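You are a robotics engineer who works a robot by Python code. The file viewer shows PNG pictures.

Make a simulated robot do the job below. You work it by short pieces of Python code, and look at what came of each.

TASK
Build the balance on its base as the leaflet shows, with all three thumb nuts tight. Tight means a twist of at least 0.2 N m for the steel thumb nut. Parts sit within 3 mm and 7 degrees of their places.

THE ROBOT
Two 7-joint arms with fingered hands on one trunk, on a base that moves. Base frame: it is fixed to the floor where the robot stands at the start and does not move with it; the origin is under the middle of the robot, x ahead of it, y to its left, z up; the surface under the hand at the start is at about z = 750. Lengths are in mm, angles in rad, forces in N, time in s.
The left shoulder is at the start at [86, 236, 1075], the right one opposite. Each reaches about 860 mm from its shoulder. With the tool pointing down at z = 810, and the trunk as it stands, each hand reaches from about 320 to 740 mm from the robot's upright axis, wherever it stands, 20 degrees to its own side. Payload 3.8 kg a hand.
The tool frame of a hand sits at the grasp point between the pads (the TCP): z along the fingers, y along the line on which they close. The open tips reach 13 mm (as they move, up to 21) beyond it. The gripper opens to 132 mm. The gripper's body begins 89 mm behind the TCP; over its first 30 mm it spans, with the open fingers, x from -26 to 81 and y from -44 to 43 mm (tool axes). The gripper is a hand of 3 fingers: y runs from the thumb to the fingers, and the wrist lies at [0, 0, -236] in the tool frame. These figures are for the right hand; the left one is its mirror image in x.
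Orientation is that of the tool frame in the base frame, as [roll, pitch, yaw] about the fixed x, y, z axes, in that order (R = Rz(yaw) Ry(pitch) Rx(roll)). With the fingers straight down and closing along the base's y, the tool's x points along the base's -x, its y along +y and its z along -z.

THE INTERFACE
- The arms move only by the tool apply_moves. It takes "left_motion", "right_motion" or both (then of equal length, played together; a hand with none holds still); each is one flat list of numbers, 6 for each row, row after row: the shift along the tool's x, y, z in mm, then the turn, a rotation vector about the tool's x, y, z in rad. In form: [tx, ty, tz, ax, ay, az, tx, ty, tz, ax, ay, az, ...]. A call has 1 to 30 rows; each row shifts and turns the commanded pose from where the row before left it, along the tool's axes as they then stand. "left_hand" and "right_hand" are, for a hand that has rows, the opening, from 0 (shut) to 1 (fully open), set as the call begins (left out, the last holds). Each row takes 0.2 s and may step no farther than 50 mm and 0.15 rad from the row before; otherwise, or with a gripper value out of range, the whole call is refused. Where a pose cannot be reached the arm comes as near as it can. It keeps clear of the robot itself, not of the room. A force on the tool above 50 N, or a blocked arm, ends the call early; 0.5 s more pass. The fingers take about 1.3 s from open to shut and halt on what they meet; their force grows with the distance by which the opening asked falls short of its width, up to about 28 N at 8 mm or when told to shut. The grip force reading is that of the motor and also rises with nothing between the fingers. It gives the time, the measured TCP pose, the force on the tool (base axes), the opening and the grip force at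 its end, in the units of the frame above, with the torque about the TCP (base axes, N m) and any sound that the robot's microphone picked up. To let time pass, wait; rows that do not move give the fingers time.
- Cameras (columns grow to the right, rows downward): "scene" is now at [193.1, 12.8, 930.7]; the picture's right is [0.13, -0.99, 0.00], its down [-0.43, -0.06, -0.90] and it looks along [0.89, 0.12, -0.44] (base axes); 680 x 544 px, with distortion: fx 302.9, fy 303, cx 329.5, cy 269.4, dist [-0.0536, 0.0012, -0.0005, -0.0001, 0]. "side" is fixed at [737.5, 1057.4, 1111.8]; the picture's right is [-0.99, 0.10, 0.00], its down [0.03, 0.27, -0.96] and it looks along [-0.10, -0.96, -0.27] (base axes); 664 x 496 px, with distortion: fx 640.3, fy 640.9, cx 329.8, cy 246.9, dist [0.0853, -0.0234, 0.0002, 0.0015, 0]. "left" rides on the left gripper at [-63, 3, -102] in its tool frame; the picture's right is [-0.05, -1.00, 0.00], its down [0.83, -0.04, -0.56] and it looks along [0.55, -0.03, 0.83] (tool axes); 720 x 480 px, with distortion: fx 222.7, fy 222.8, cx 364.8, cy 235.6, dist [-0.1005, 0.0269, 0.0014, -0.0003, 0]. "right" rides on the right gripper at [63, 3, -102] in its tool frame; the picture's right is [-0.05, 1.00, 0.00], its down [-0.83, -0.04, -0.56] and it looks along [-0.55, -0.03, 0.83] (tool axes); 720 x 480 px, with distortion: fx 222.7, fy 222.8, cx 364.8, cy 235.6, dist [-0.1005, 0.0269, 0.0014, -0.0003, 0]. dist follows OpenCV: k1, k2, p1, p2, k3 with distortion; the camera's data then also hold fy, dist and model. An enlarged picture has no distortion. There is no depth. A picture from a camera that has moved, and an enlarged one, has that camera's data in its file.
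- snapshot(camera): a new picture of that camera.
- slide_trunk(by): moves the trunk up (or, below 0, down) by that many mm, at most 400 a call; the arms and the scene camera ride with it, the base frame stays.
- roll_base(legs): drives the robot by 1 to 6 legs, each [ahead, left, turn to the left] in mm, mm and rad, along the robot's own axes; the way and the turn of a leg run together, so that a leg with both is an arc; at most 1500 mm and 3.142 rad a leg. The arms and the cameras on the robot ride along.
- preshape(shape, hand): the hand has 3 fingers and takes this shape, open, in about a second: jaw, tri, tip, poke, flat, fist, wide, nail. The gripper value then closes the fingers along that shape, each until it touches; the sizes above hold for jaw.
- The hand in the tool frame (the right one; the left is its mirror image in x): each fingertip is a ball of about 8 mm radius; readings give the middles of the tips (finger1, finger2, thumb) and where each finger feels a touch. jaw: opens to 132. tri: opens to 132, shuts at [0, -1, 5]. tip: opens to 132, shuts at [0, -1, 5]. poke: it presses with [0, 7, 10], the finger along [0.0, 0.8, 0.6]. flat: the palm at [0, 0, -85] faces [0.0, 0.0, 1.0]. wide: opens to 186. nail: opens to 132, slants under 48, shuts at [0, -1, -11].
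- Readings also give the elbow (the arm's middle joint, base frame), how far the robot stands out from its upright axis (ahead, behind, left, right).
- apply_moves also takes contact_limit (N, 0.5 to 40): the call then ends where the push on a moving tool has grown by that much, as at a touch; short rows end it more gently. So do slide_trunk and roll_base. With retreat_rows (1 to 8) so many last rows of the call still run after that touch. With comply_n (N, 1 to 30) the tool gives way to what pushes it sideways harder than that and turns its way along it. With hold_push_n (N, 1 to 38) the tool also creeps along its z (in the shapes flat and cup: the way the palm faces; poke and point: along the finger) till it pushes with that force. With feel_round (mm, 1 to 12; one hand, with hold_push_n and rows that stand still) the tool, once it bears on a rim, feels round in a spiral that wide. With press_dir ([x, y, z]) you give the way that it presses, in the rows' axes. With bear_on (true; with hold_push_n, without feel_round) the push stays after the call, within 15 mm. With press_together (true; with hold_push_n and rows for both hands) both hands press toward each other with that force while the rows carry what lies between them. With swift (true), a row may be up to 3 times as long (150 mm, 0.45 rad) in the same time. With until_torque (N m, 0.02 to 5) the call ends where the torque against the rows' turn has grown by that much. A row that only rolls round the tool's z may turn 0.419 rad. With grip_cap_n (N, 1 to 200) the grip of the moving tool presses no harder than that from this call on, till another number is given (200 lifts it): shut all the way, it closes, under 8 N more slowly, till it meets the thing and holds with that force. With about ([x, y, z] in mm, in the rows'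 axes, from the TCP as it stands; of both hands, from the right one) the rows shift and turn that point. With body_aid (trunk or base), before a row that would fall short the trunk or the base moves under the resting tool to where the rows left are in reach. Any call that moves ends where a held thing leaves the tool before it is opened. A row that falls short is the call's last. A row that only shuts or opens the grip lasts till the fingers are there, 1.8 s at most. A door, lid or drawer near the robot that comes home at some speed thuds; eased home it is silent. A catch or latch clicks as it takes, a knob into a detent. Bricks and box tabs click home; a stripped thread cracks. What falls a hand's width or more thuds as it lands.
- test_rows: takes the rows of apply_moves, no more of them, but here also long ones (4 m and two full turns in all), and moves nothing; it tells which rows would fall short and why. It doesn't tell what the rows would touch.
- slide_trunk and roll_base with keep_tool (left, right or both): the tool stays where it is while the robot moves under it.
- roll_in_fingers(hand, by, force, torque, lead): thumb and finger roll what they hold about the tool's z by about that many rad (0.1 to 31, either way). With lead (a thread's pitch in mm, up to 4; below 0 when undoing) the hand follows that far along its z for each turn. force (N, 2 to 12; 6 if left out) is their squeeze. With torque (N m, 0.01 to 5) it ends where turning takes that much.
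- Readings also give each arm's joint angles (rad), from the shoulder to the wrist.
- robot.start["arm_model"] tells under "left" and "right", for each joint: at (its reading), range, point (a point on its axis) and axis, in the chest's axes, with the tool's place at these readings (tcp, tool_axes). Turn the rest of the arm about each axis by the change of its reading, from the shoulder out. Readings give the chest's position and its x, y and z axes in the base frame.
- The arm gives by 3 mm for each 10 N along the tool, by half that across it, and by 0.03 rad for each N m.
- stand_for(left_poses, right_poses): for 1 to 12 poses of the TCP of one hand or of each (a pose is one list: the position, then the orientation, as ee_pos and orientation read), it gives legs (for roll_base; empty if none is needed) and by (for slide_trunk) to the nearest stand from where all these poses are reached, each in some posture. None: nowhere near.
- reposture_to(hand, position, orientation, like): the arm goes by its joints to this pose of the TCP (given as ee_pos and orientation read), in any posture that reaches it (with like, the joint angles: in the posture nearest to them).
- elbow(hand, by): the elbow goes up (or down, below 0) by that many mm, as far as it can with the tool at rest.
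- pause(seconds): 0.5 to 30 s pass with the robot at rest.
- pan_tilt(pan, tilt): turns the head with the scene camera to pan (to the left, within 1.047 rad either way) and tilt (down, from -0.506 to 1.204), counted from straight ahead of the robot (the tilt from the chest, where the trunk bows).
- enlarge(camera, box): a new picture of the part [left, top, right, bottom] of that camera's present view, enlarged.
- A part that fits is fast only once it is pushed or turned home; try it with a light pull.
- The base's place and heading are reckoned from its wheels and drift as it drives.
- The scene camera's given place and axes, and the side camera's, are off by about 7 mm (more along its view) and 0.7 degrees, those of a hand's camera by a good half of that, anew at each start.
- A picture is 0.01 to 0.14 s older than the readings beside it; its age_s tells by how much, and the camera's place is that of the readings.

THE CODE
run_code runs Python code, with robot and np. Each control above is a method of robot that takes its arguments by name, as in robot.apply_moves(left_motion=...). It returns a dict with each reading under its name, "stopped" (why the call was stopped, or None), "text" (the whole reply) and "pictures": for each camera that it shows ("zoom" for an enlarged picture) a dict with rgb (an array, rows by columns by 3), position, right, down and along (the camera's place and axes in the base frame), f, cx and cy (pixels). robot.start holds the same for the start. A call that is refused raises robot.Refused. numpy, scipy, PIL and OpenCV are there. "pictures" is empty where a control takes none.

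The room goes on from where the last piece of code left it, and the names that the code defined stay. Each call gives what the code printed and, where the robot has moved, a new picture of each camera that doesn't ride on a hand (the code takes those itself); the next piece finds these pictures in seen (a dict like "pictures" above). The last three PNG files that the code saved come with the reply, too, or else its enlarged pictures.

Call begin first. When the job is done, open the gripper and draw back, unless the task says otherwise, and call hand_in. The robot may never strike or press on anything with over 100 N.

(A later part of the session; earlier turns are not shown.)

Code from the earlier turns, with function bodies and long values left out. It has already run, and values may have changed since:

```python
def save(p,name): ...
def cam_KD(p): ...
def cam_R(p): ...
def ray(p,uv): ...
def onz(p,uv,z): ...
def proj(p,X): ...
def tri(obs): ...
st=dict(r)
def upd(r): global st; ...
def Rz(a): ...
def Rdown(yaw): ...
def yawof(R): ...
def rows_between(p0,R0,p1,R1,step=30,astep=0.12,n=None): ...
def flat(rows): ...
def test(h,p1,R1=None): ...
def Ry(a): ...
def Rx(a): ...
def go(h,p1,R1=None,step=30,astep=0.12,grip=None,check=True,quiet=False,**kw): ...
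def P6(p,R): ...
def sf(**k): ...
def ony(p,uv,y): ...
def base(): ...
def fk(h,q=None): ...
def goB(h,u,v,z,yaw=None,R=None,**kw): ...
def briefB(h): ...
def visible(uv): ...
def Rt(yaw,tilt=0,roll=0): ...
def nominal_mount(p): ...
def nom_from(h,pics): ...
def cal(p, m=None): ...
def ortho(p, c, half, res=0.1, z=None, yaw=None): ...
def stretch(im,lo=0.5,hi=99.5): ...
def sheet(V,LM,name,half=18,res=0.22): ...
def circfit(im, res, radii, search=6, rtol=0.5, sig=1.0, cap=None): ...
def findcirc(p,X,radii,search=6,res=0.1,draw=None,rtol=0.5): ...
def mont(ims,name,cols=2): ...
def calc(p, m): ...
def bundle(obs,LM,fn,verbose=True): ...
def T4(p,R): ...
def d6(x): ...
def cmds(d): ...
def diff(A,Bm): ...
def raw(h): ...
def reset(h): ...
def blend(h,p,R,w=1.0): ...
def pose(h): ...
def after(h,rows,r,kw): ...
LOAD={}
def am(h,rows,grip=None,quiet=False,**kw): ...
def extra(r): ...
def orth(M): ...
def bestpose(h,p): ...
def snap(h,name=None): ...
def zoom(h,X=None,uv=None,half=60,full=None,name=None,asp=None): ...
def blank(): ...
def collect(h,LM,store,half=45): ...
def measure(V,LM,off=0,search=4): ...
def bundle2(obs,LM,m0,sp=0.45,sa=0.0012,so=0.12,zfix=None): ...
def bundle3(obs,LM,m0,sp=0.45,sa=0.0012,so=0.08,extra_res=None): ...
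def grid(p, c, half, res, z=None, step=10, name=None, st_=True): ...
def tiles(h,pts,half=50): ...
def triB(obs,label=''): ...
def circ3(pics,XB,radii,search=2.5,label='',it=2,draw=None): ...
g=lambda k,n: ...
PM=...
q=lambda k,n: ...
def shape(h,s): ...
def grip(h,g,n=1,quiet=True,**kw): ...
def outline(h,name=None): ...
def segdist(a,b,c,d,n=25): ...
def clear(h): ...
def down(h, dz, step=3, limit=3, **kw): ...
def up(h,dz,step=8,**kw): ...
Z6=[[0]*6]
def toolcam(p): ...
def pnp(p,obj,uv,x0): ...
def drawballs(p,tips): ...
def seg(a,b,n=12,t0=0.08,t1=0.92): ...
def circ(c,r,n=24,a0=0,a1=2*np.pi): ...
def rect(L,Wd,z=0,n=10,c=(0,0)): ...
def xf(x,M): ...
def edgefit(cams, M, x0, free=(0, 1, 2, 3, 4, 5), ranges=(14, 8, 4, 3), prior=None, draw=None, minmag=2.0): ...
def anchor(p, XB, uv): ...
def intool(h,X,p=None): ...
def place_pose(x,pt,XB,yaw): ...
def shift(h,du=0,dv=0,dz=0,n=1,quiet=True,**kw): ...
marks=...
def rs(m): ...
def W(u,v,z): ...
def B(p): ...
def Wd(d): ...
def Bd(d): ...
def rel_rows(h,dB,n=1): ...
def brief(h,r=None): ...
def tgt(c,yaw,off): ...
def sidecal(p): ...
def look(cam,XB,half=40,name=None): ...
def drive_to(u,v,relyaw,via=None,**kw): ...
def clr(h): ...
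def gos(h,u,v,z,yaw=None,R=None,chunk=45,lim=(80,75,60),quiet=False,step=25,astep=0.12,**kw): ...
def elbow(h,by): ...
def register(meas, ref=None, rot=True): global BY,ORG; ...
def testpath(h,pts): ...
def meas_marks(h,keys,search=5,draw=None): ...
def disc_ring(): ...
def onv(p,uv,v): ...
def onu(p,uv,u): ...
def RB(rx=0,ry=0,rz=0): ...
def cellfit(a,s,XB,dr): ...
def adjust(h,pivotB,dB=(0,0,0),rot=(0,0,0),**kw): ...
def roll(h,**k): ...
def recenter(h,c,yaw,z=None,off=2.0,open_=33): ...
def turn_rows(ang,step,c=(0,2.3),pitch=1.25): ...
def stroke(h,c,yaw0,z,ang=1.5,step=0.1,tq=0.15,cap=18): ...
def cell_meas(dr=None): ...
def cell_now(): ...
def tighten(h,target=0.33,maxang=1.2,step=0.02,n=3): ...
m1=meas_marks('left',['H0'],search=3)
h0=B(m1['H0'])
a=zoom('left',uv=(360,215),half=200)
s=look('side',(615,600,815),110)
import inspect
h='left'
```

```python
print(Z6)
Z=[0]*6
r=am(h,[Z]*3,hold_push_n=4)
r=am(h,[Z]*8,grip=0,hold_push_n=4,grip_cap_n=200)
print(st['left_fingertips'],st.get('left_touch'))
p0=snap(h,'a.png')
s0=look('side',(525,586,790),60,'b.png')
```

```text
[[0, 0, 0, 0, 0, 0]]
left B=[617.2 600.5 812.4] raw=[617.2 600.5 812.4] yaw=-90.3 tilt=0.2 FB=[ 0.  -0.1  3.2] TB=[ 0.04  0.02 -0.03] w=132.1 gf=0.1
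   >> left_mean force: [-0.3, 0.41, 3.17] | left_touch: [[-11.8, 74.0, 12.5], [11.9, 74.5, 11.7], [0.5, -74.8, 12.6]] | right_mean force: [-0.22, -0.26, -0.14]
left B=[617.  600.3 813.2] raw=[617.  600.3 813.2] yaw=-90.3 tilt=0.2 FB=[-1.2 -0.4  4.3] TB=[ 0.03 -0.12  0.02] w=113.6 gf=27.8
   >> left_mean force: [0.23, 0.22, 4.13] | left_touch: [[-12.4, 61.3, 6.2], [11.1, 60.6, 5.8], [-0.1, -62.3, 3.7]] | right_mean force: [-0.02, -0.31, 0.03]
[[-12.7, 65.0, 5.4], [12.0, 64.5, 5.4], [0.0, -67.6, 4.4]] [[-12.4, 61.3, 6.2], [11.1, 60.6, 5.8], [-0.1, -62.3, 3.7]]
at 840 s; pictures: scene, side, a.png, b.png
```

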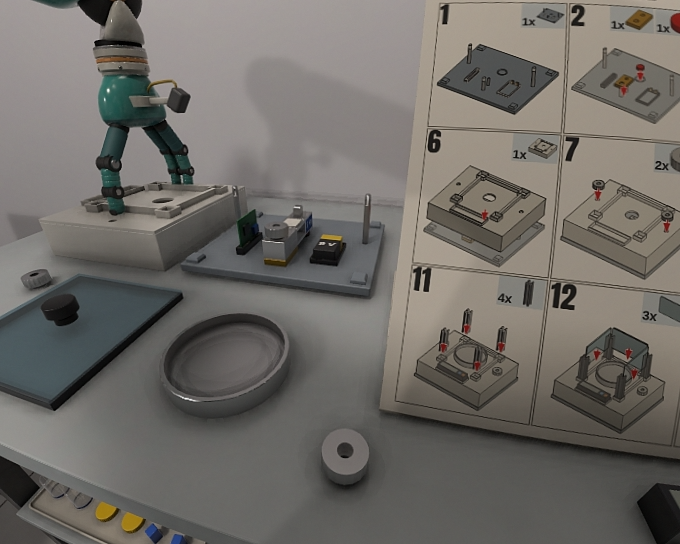

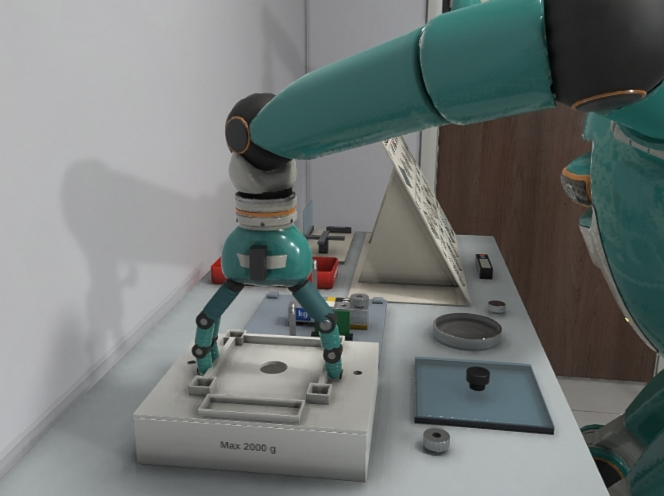

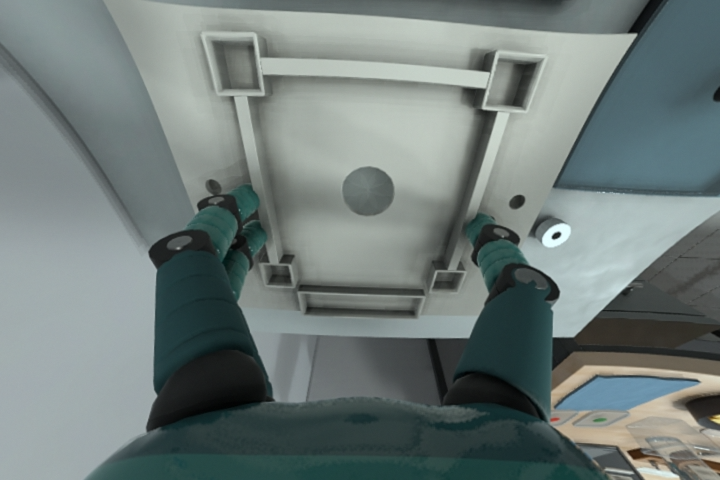

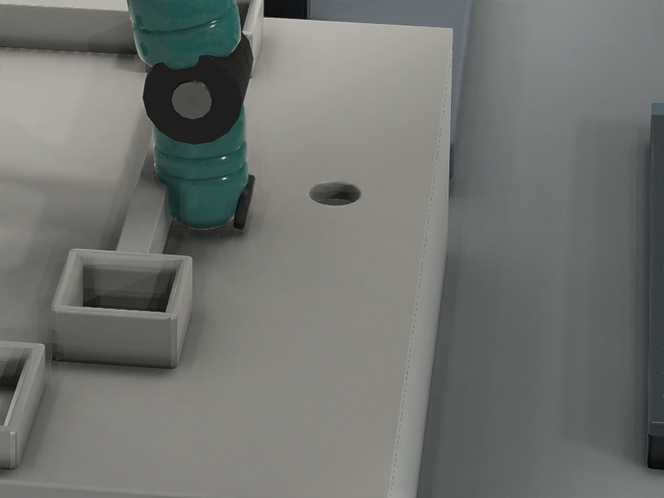

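```python
LOAD['left']=3.2
r=up(h,6,step=1.5)
print(st['left_fingertips'],st.get('left_touch'))
def hz(name=None):
    ims=[]
    zs=[zoom(h,X=W(615.4,585.9,B(pose(h)[0])[2]-11.8),half=70)]
    return zs
z0=zoom(h,uv=(368,190),half=60)
for i in range(3):
    r=am(h,rel_rows(h,(0,0,0.6),1)*1+rel_rows(h,(0,0,-0.6),1)+[Z]*20,quiet=True)
    brief(h,r); print(st['left_fingertips'],st.get('left_touch'),st.get('left_mean force'))
z1=zoom(h,uv=(368,190),half=60)
s1=look('side',(600,690,775),150)
mont([z0['rgb'],z1['rgb']],'a.png')
save(s1,'b.png')
```

```text
left B=[616.8 600.3 818.5] raw=[616.6 600.3 817.7] yaw=-90.3 tilt=0.2 FB=[ 0.6 -0.1 -2.8] TB=[0.06 0.04 0.01] w=113.2 gf=27.8
   >> left_touch: [[-12.3, 60.5, 4.2], [12.3, 60.0, 5.1], [0.5, -62.8, 4.2]]
[[-12.7, 65.0, 5.4], [12.0, 64.5, 5.4], [0.0, -67.6, 4.4]] [[-12.3, 60.5, 4.2], [12.3, 60.0, 5.1], [0.5, -62.8, 4.2]]
left B=[616.7 600.2 818.2] raw=[616.6 600.2 817.6] yaw=-90.3 tilt=0.2 FB=[ 0.4 -0.4 -2.6] TB=[-0.01  0.03  0.  ] w=113.2 gf=28.5
[[-12.7, 65.0, 5.4], [12.0, 64.5, 5.4], [0.0, -67.6, 4.4]] [[-12.2, 59.9, 5.1], [11.0, 60.0, 4.9], [-0.5, -62.7, 4.6]] [-0.03, -0.16, -2.86]
left B=[616.7 600.2 818. ] raw=[616.6 600.2 817.6] yaw=-90.3 tilt=0.2 FB=[-0.7 -0.3 -3.2] TB=[-0.02 -0.01  0.01] w=113.0 gf=28.5
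[[-12.0, 63.9, 4.7], [12.5, 65.0, 5.3], [0.0, -67.6, 4.4]] [[-11.9, 60.6, 5.9], [11.6, 59.5, 5.5], [-0.5, -62.7, 3.9]] [-0.01, -0.02, -2.9]
left B=[616.7 600.2 817.9] raw=[616.6 600.2 817.6] yaw=-90.3 tilt=0.2 FB=[ 0.9  0.7 -3.7] TB=[-0.01  0.02  0.  ] w=113.0 gf=28.2
[[-12.0, 63.9, 4.7], [12.5, 65.0, 5.3], [0.0, -67.6, 4.4]] [[-11.9, 61.1, 4.5], [11.0, 59.6, 5.2], [0.5, -62.6, 4.5]] [0.03, -0.03, -2.86]
at 854 s; pictures: scene, side, a.png, b.png
```

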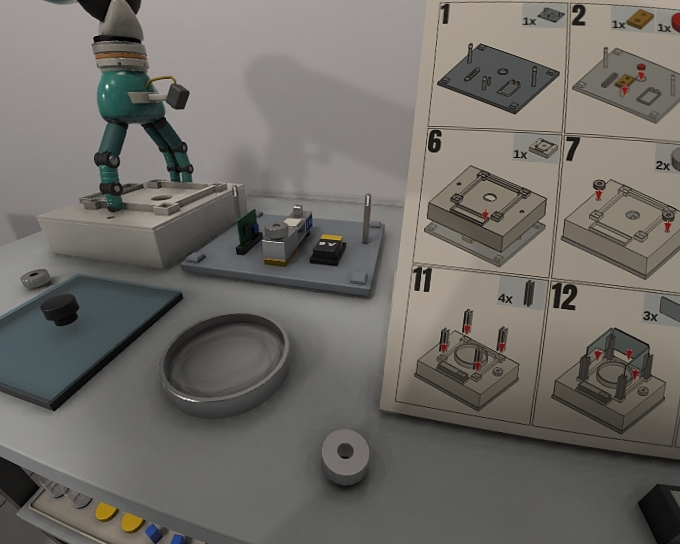

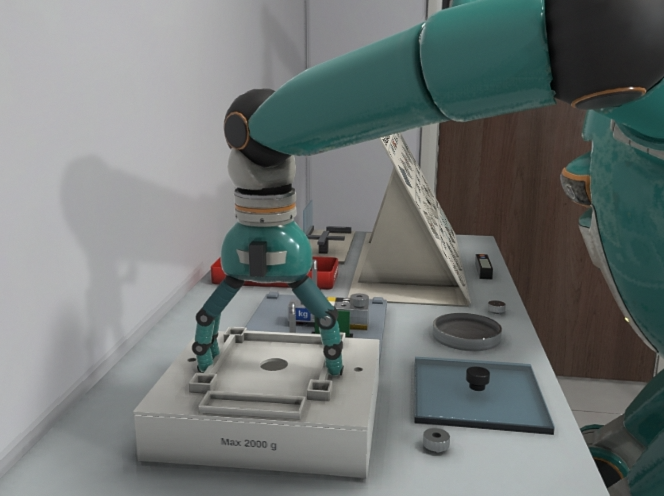

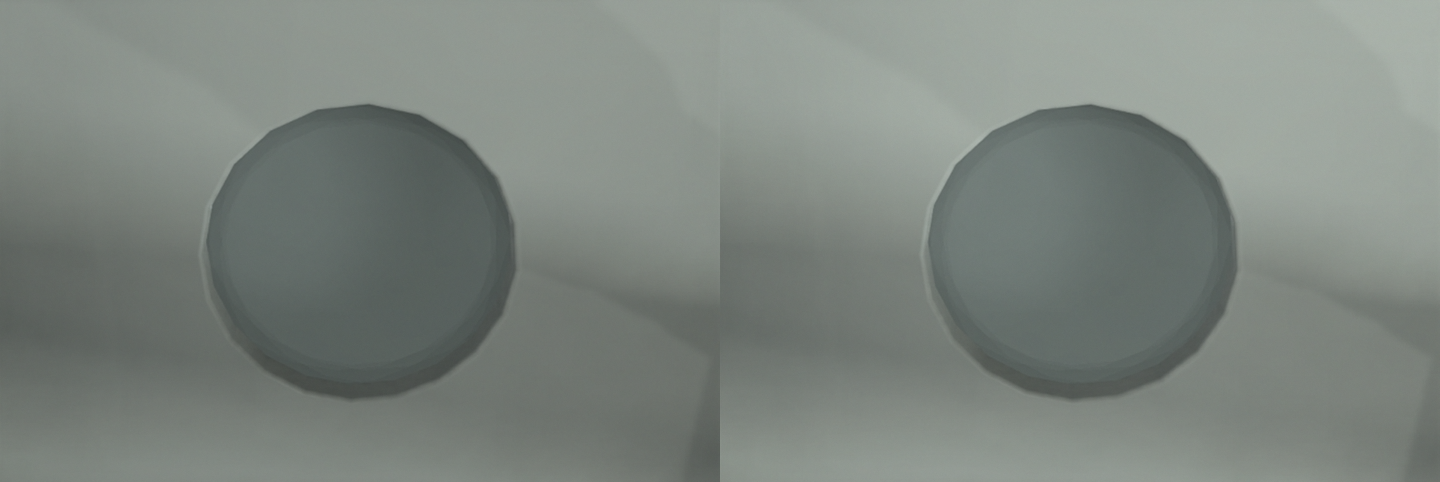

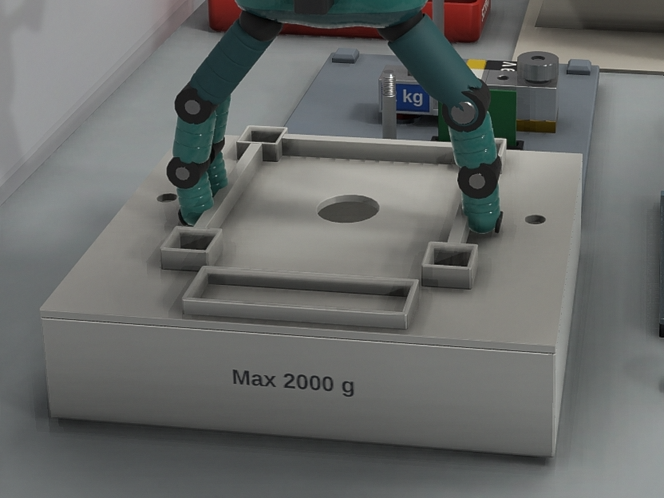

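```python
def housing_in_tool(draw=None):
    p,R=pose(h); out={}
    full=snap(h)
    for k,(x,y,rad) in {'big':HT['big']+(15,),'a':HT['a']+(4.83,),'b':HT['b']+(4.83,)}.items():
        X=p+R@np.array([x,y,HZ])
        z=zoom(h,X=X,half=60,full=full)
        Xn,rs,s=findcirc(cal(z),X,[rad],search=3,draw=draw,rtol=0.8)
        out[k]=intool(h,Xn,z); print(k,out[k].round(2),np.round(rs,2),round(float(s),1),'B',B(Xn).round(1))
    return out
p,R=pose(h)
HZ=12.3
HT={k:tuple(intool(h,W(*c,805))[:2]) for k,c in {'big':(615.4,585.9),'a':(705.4,585.6),'b':(525.4,586.1)}.items()}
print(HT)
D=[]
o0=housing_in_tool(D)
testpath(h,[(616.7,600.2,910,-90.3),(612,560,910,0),(602,376,910,0),(602,376,826,0)])
mont(D,'a.png',3)
```

```text
{'big': (np.float64(-14.33540852167775), np.float64(-1.1531403696127376)), 'a': (np.float64(-14.166026239298313), np.float64(88.84699144994686)), 'b': (np.float64(-14.604789412027237), np.float64(-91.15275083155016))}
big [-14.2   -1.7   12.75] [14.9] 1.5 B [614.9 586.1 805.6]
a [-14.07  87.64  12.73] [4.8] 0.9 B [704.3 585.7 805.4]
b [-14.25 -91.36  12.77] [4.87] 1.3 B [525.3 586.5 805.8]
every row is in reach
at 854 s; pictures: scene, side, a.png
```

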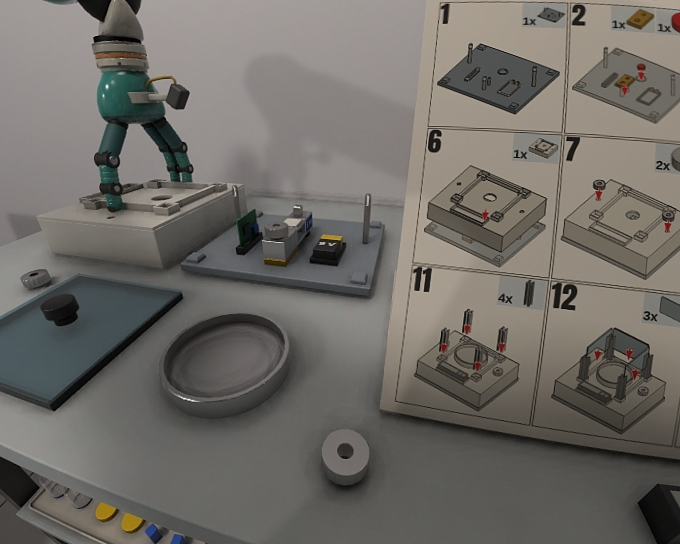

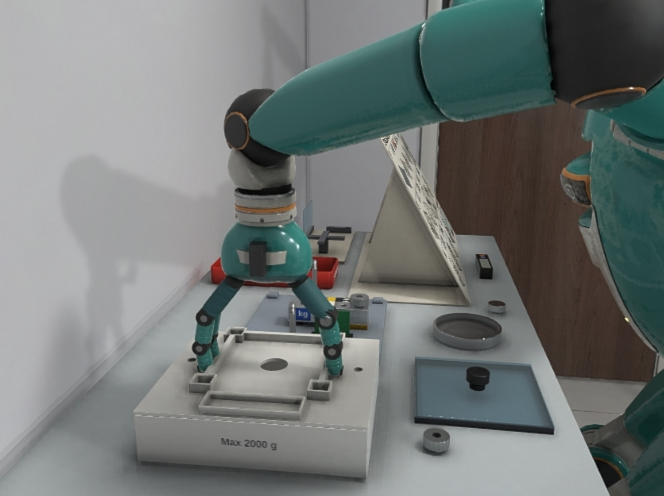

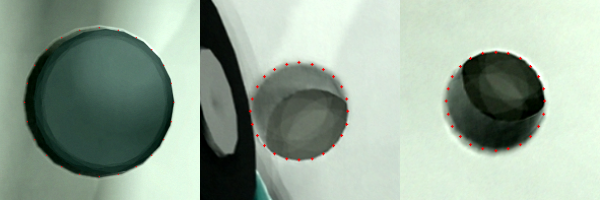

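```python
r=goB(h,616.7,600.2,909,-90.3,step=8)
print(st['left_fingertips'],st.get('left_touch'))
r=goB(h,610,560,909,0,step=10,astep=0.07)
print(st['left_fingertips'],st.get('left_touch'),clear(h))
t=tgt((616.6,374.75),0,(-14.0,-1.85)); print(t)
r=goB(h,t[0],t[1],909,0,step=14)
print(st['left_fingertips'],st.get('left_touch'),clear(h))
HT={'big':(-14.0,-1.85),'a':(-14,88.15),'b':(-14.1,-91.85)}; HZ=13.3
D=[]; o1=housing_in_tool(D)
snap(h,'a.png'); s=look('side',(616,465,840),110,'b.png'); s2=look('scene',(616,375,830),110,'c.png')
```

```text
left B=[616.7 600.  909. ] raw=[617.  599.  909.2] yaw=-90.3 tilt=0.1 FB=[-0.2  0.4 -2.1] TB=[ 0.03 -0.   -0.02] w=113.0 gf=27.9
   >> left_touch: [[-11.5, 60.3, 5.7], [11.2, 59.3, 5.0], [0.5, -63.3, 5.0]]
[[-12.0, 63.9, 4.7], [12.5, 65.0, 5.3], [0.0, -67.6, 4.4]] [[-11.5, 60.3, 5.7], [11.2, 59.3, 5.0], [0.5, -63.3, 5.0]]
left B=[609.7 560.  909.1] raw=[608.1 560.  909.5] yaw=-0.0 tilt=0.3 FB=[ 0.4 -0.6 -2.7] TB=[-0.04  0.   -0.01] w=112.9 gf=27.7
   >> left_touch: [[-12.1, 58.5, 4.6], [10.3, 59.0, 5.1], [-0.1, -62.4, 3.8]]
[[-12.0, 63.9, 4.7], [12.5, 65.0, 5.3], [0.0, -67.6, 4.4]] [[-12.1, 58.5, 4.6], [10.3, 59.0, 5.1], [-0.1, -62.4, 3.8]] leaflet top to axes: upper arm 389 forearm 355 hand 331; elbow [ 362.  728. 1144.]
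[602.6 376.6]
left B=[602.7 376.6 909.2] raw=[603.5 376.3 910.3] yaw=0.0 tilt=0.5 FB=[ 0.5 -0.4 -2.5] TB=[ 0.03 -0.01 -0.01] w=112.3 gf=28.6
   >> left_touch: [[-11.8, 58.6, 4.8], [10.3, 59.2, 5.1], [-0.2, -63.3, 3.1]]
[[-12.0, 63.9, 4.7], [12.5, 65.0, 5.3], [0.4, -68.6, 3.6]] [[-11.8, 58.6, 4.8], [10.3, 59.2, 5.1], [-0.2, -63.3, 3.1]] leaflet top to axes: upper arm 359 forearm 202 hand 156; elbow [ 477.  637. 1077.]
big [-13.4   -2.03  14.19] [15.14] 1.2 B [616.4 374.7 895.9]
a [-13.33  88.53  14.56] [4.95] 1.1 B [615.8 465.2 895.9]
b [-13.72 -92.8   13.81] [4.91] 1.2 B [617.2 283.9 895.8]
at 865 s; pictures: scene, side, a.png, b.png, c.png
```

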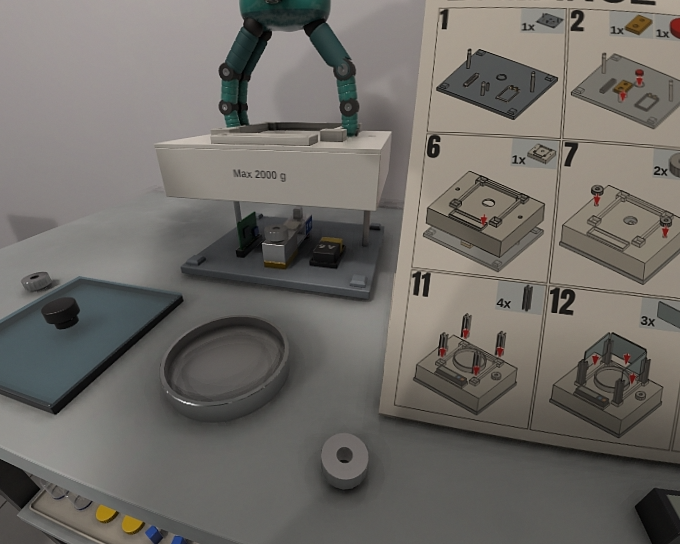

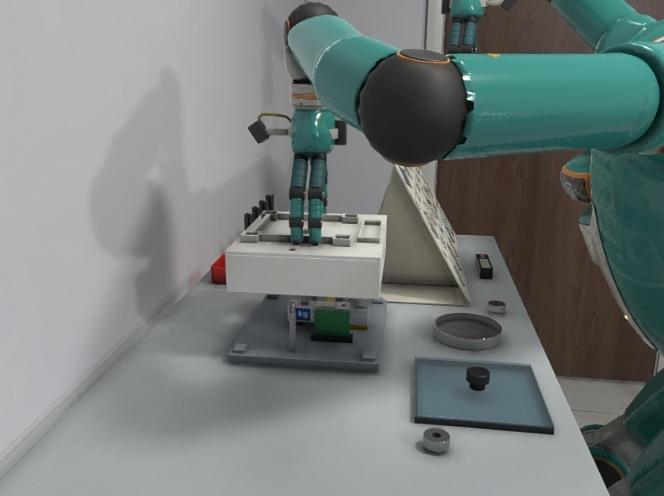

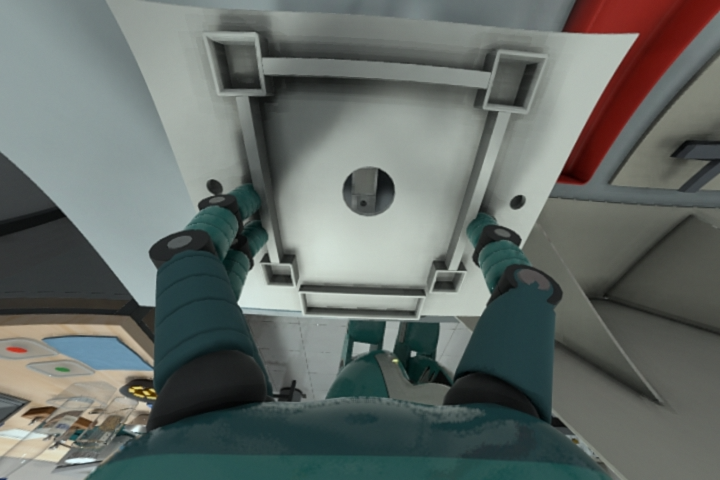

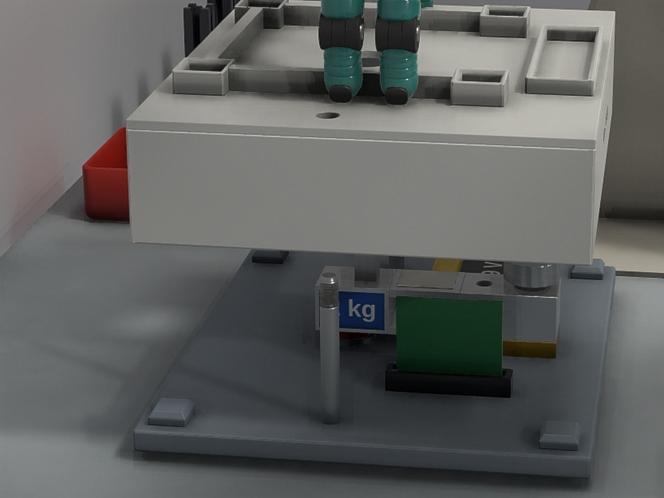

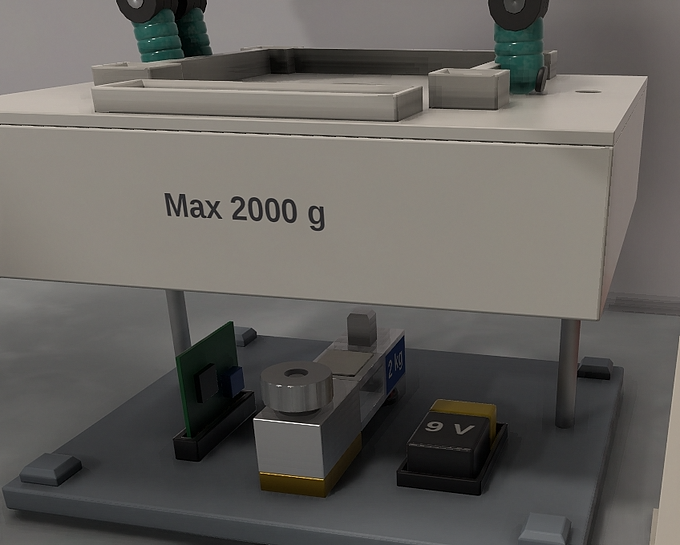

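```python
r=adjust(h,(616.5,374.7,896),(0,0,0),(0,0,-0.3),quiet=True)
r=down(h,59,step=5,limit=3)
print(st['left_fingertips'],st.get('left_touch'))
HT={'big':(-13.8,-2.0),'a':(-13.8,88.0),'b':(-14.1,-92.0)}; HZ=13.4
D=[]; o1=housing_in_tool(D)
za=zoom(h,uv=(214,187),half=30); zb=zoom(h,uv=(517,202),half=30); zc=zoom(h,uv=(368,185),half=60)
mont([za['rgb'],zb['rgb'],zc['rgb']],'a.png',2)
s=look('side',(610,475,800),110,'b.png'); s2=look('scene',(560,375,800),120,'c.png')
```

```text
left B=[602.8 376.5 850.2] raw=[603.1 375.5 850.2] yaw=-0.3 tilt=0.3 FB=[-1.2 -0.1 -2.1] TB=[ 0.01  0.01 -0.04] w=112.3 gf=27.8
   >> left_touch: [[-11.9, 59.4, 4.5], [11.1, 59.7, 5.5], [-0.6, -62.7, 2.7]]
[[-12.0, 63.9, 4.7], [12.5, 65.0, 5.3], [0.4, -68.6, 3.6]] [[-11.9, 59.4, 4.5], [11.1, 59.7, 5.5], [-0.6, -62.7, 2.7]]
big [-13.68  -2.03  13.64] [15.07] 1.1 B [616.6 374.3 836.8]
a [-13.69  87.99  13.8 ] [4.93] 1.1 B [616.9 464.3 836.9]
b [-13.89 -92.5   13.48] [4.89] 1.3 B [616.6 283.9 836.7]
at 869 s; pictures: scene, side, a.png, b.png, c.png
```

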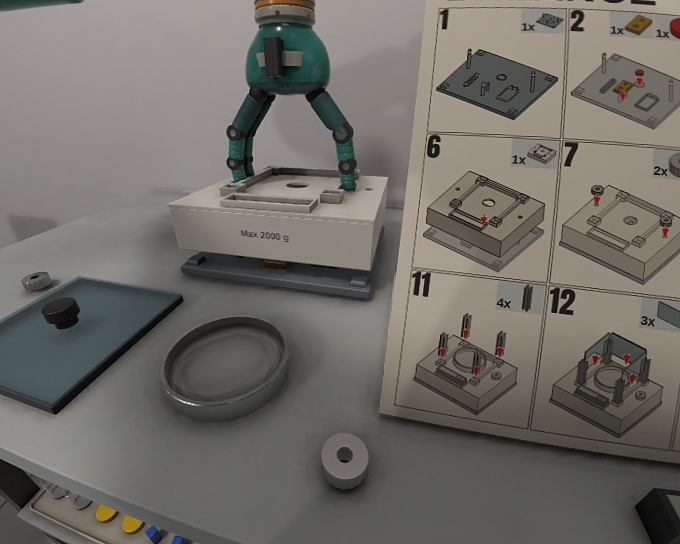

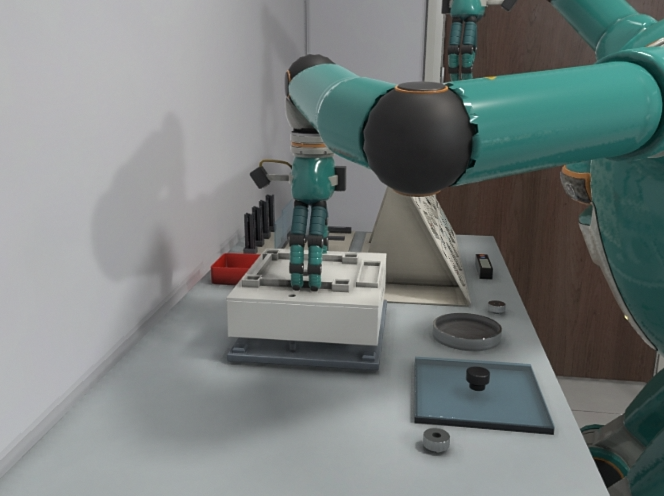

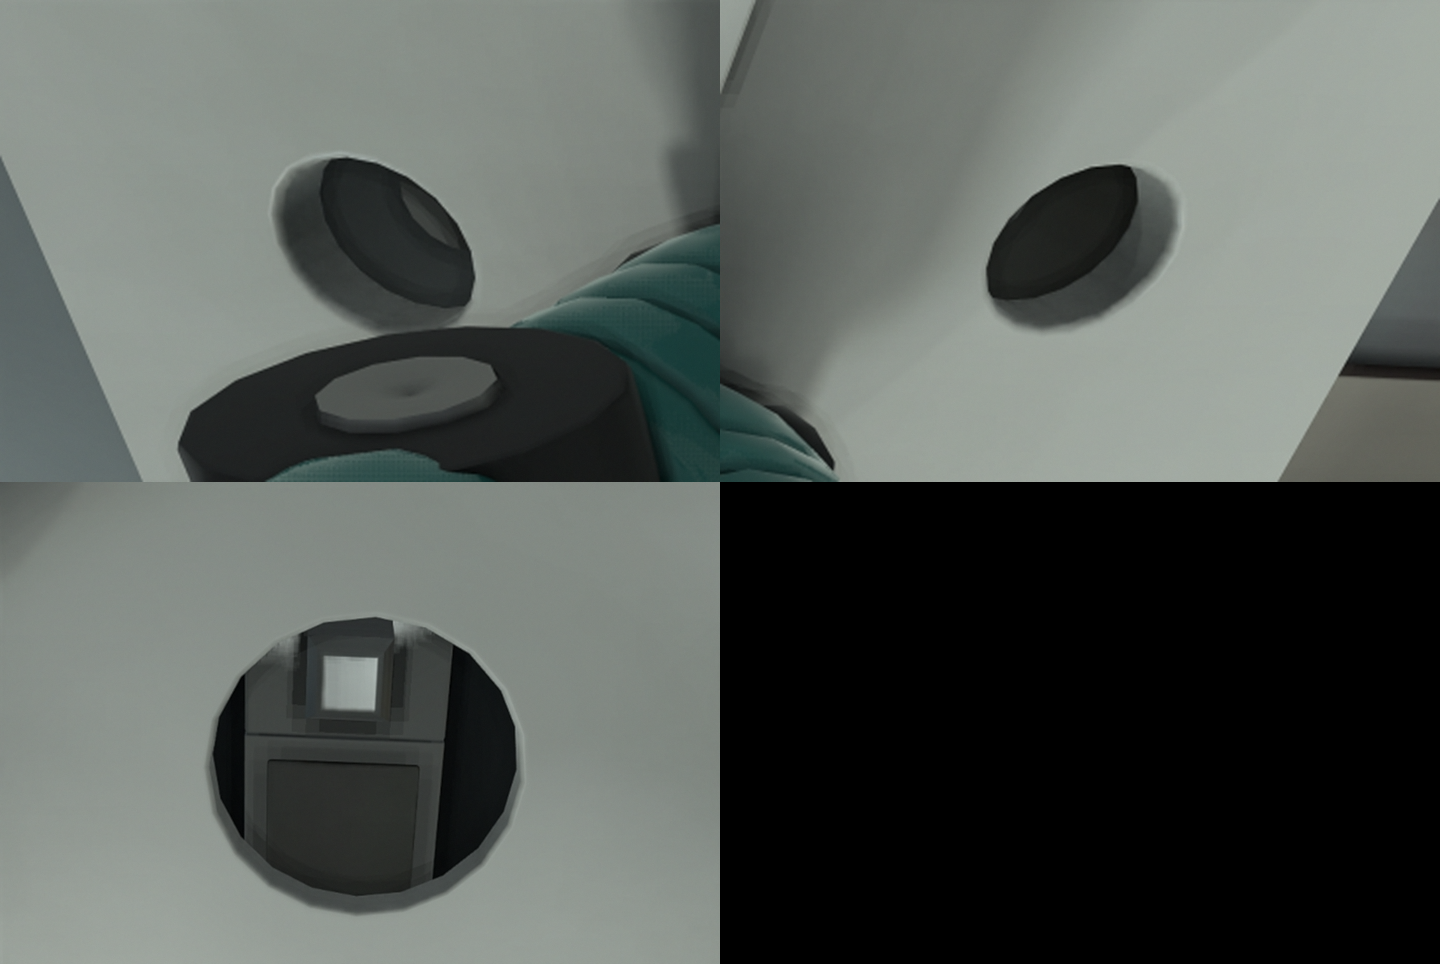

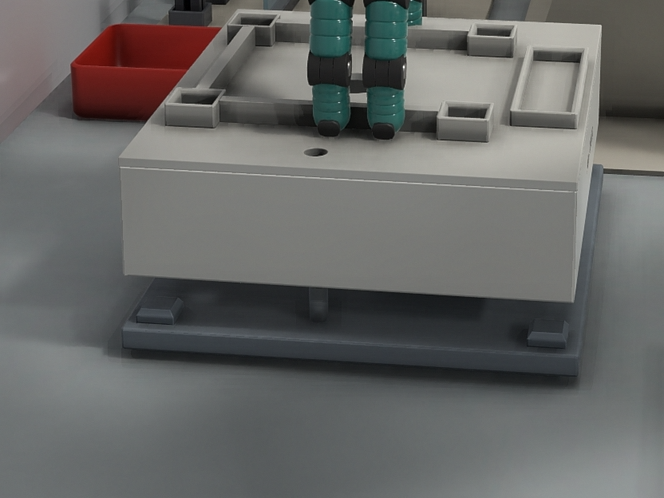

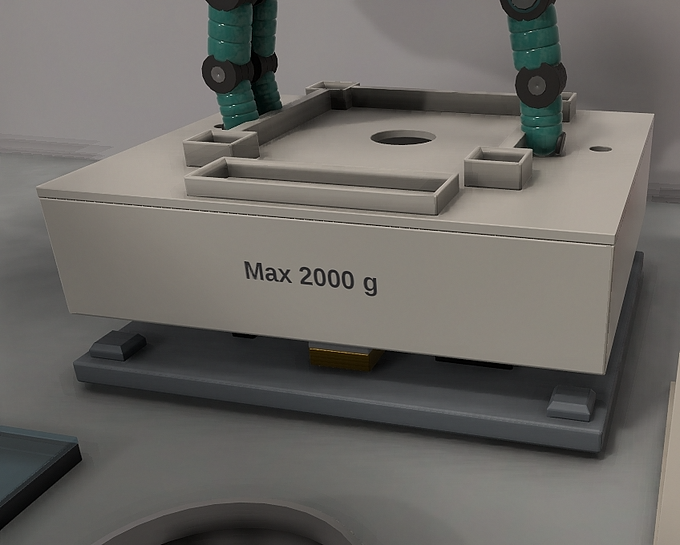

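```python
print('peg',B(onz(cal(zc),(350,202),808)).round(2))
print('SL edge', B(onz(cal(za),(420,228),829.3)).round(2),'SR edge',B(onz(cal(zb),(300,214),829.3)).round(2))
r=shift(h,0,0.7,0)
r=down(h,9,step=1,limit=3)
za=zoom(h,uv=(214,187),half=30); zb=zoom(h,uv=(517,202),half=30)
mont([za['rgb'],zb['rgb']],'a.png',2)
```

```text
peg [615.88 375.56 808.  ]
SL edge [615.01 466.82 829.3 ] SR edge [615.44 282.36 829.3 ]
left B=[603.  377.2 841.2] raw=[605.2 377.4 841.7] yaw=-0.2 tilt=0.3 FB=[-0.   0.5 -2.9] TB=[-0.02  0.04 -0.01] w=112.3 gf=27.9
   >> left_touch: [[-12.0, 59.4, 5.3], [12.5, 58.7, 5.1], [-0.4, -62.5, 3.1]]
at 871 s; pictures: scene, side, a.png
```

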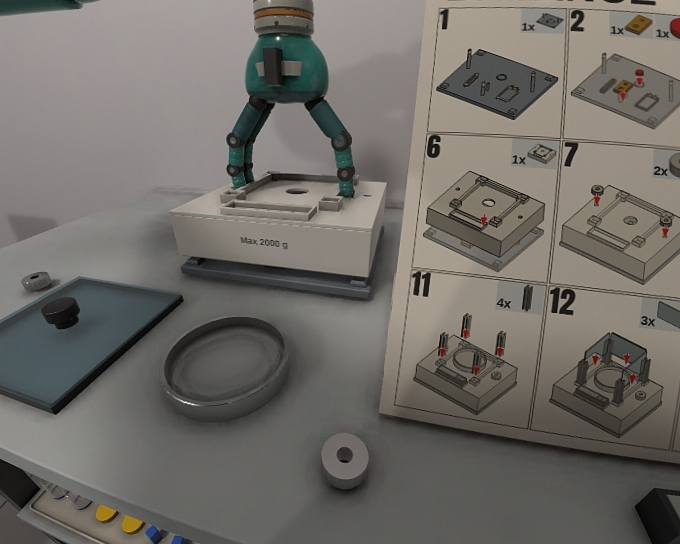

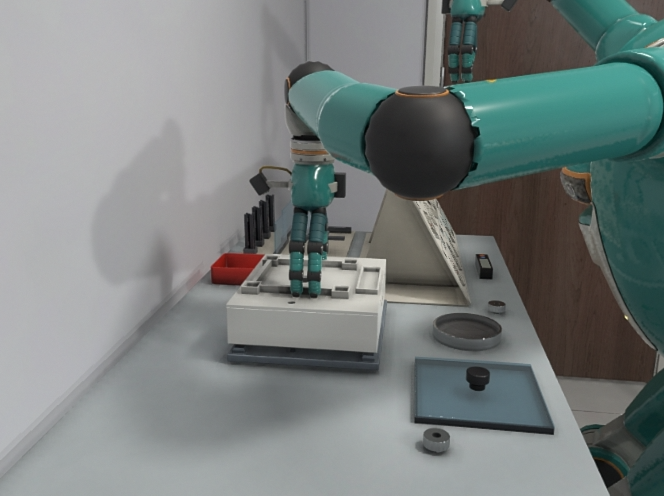

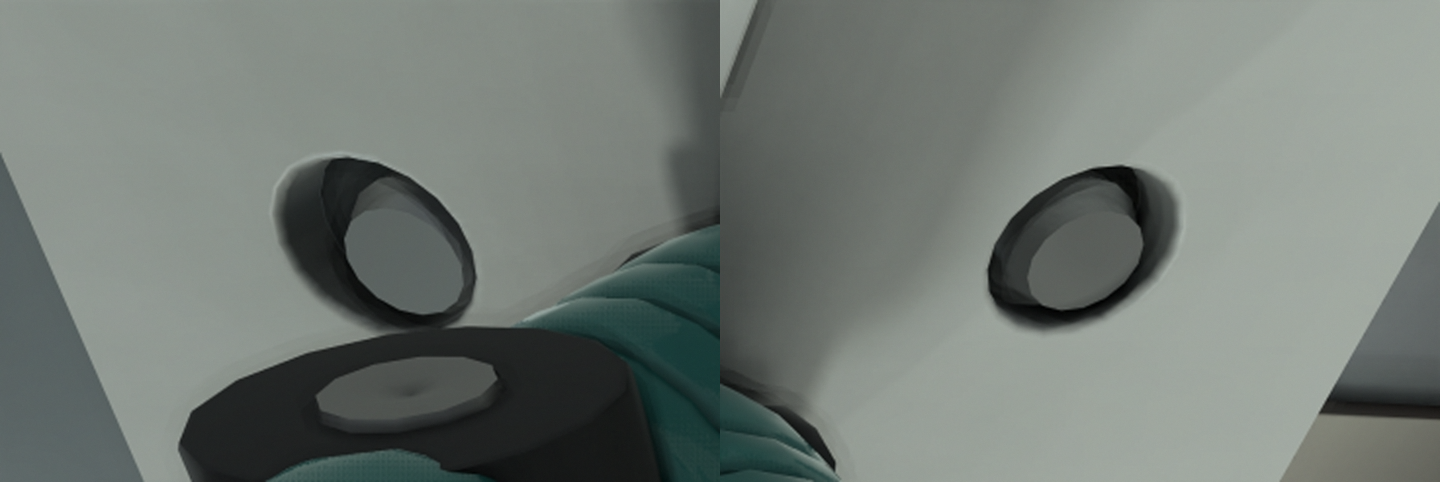

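```python
r=shift(h,-0.5,-0.4,0)
r=down(h,17,step=1,limit=6)
print(st['left_fingertips'],st.get('left_touch'))
s=look('side',(610,475,790),110,'b.png'); s2=look('scene',(560,375,790),120,'c.png')
za=zoom(h,uv=(214,187),half=30); zb=zoom(h,uv=(517,202),half=30)
mont([za['rgb'],zb['rgb']],'a.png',2)
```

```text
left B=[602.6 376.1 828.4] raw=[602.6 376.1 828.4] yaw=-0.2 tilt=0.4 FB=[-0.2 -0.5 -2.3] TB=[ 0.08 -0.    0.03] w=112.2 gf=27.8 STOP
   >> left_touch: [[-12.0, 59.2, 5.2], [12.6, 59.4, 6.4], [0.0, -62.9, 2.9]] | stopped in row 17 (left hand): the force on the tool changed by as much as was asked; the commanded pose now lies on the row's line, as far along as the tool got
[[-12.0, 63.9, 4.7], [12.5, 65.0, 5.3], [0.4, -68.6, 3.6]] [[-12.0, 59.2, 5.2], [12.6, 59.4, 6.4], [0.0, -62.9, 2.9]]
at 876 s; pictures: scene, side, b.png, c.png, a.png
```

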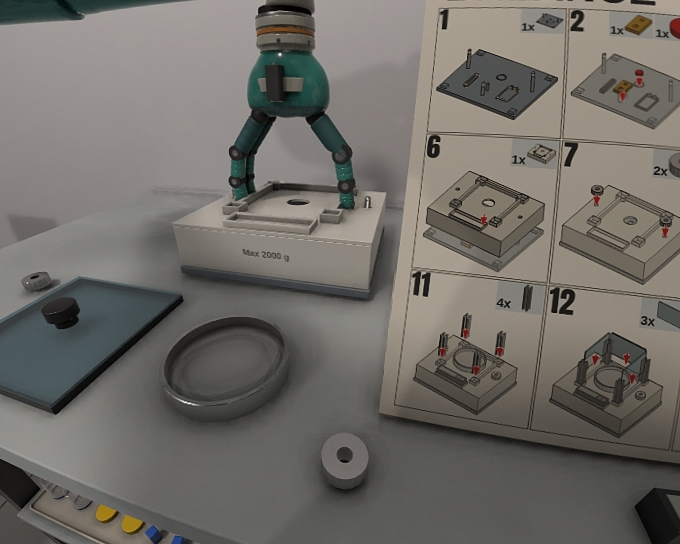

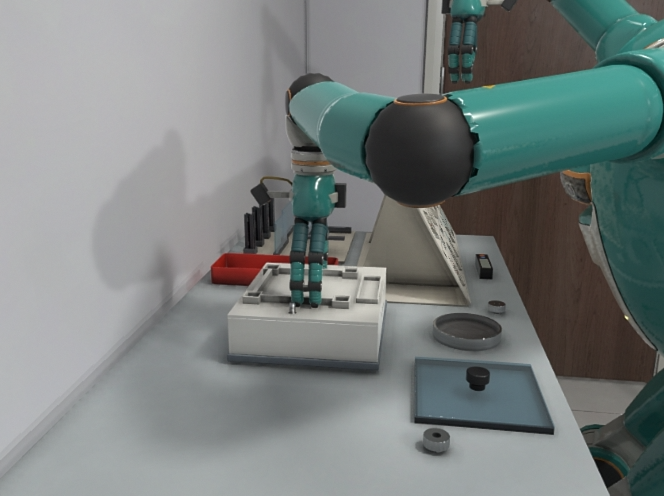

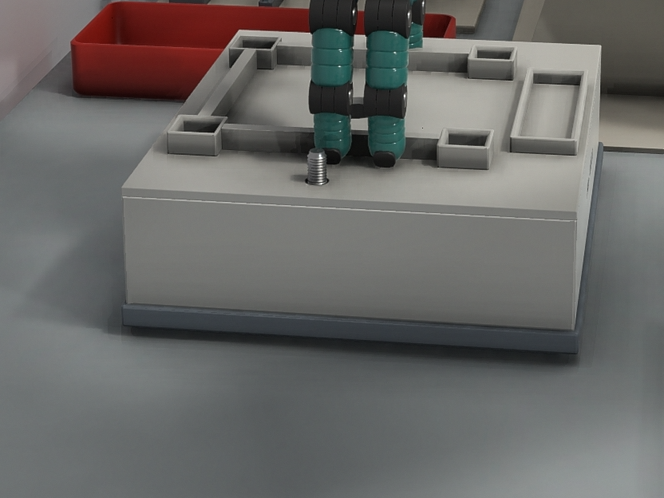

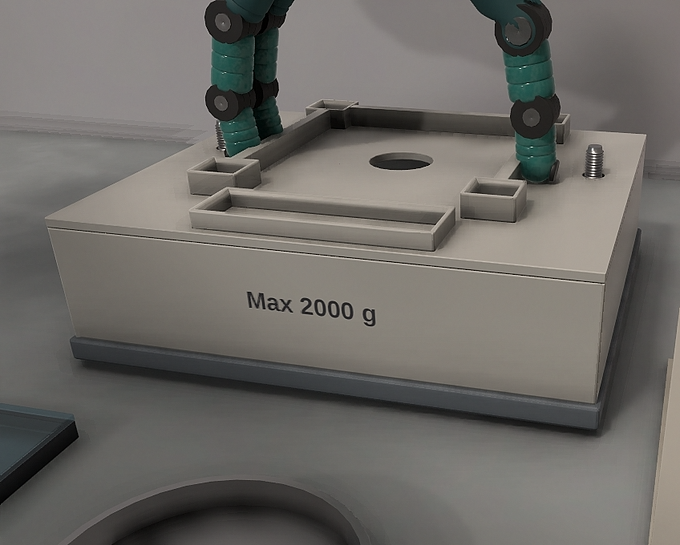

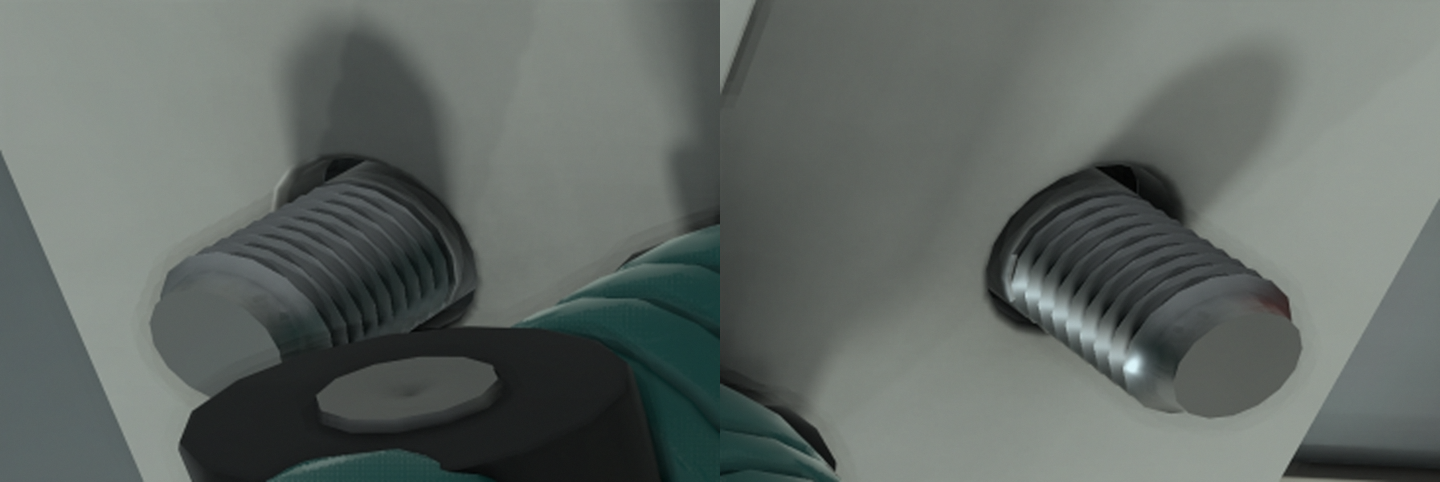

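```python
r=am(h,[Z]*3,hold_push_n=1.5)
r=grip(h,124/132,n=5); LOAD['left']=0; brief(h); print(st['left_fingertips'], 'left_touch' in r['text'])
r=up(h,40,step=5)
r=goB(h,590,376,900,0)
p=snap(h,'a.png')
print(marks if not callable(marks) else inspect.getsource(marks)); print(PM); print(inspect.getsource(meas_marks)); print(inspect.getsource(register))
```

```text
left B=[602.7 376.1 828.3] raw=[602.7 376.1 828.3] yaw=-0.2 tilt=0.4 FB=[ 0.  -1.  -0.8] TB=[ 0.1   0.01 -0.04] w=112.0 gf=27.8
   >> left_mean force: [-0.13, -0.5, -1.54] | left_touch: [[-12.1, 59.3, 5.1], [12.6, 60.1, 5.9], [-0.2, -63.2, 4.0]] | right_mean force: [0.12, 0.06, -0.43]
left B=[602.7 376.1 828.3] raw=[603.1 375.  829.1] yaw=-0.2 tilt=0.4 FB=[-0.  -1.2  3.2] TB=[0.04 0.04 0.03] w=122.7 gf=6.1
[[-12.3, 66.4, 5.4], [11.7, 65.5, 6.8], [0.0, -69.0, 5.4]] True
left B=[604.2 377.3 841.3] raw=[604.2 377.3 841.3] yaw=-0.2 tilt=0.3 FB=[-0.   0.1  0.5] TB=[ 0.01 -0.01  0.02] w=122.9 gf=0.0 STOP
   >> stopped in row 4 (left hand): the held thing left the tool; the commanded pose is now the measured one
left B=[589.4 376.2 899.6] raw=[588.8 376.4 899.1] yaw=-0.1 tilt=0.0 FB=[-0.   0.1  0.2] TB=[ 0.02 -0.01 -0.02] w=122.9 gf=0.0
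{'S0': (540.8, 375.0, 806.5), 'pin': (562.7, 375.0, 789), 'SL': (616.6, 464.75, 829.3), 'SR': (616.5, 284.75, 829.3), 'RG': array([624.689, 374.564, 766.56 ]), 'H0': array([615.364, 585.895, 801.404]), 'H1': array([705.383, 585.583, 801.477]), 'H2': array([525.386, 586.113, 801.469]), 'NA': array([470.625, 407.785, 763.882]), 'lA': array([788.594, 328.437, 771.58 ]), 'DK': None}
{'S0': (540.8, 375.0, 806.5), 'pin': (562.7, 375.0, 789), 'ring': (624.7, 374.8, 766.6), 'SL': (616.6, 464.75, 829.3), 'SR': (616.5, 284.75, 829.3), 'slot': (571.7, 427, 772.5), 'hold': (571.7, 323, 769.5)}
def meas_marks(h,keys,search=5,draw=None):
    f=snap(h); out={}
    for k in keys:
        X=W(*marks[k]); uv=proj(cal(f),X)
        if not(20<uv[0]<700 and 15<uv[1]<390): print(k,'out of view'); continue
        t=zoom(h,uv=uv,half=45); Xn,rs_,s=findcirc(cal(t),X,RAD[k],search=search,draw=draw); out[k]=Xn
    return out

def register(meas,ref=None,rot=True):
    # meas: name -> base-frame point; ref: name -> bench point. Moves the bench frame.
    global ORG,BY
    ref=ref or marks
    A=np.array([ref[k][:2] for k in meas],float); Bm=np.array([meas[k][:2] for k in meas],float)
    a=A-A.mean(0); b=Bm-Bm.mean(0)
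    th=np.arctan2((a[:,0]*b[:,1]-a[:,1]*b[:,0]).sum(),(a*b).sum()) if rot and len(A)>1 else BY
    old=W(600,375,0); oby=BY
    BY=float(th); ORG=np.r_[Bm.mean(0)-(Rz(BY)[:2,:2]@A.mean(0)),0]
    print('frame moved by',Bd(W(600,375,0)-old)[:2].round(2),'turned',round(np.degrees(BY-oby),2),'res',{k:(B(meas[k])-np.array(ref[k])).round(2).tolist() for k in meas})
at 881 s; pictures: scene, side, a.png
```

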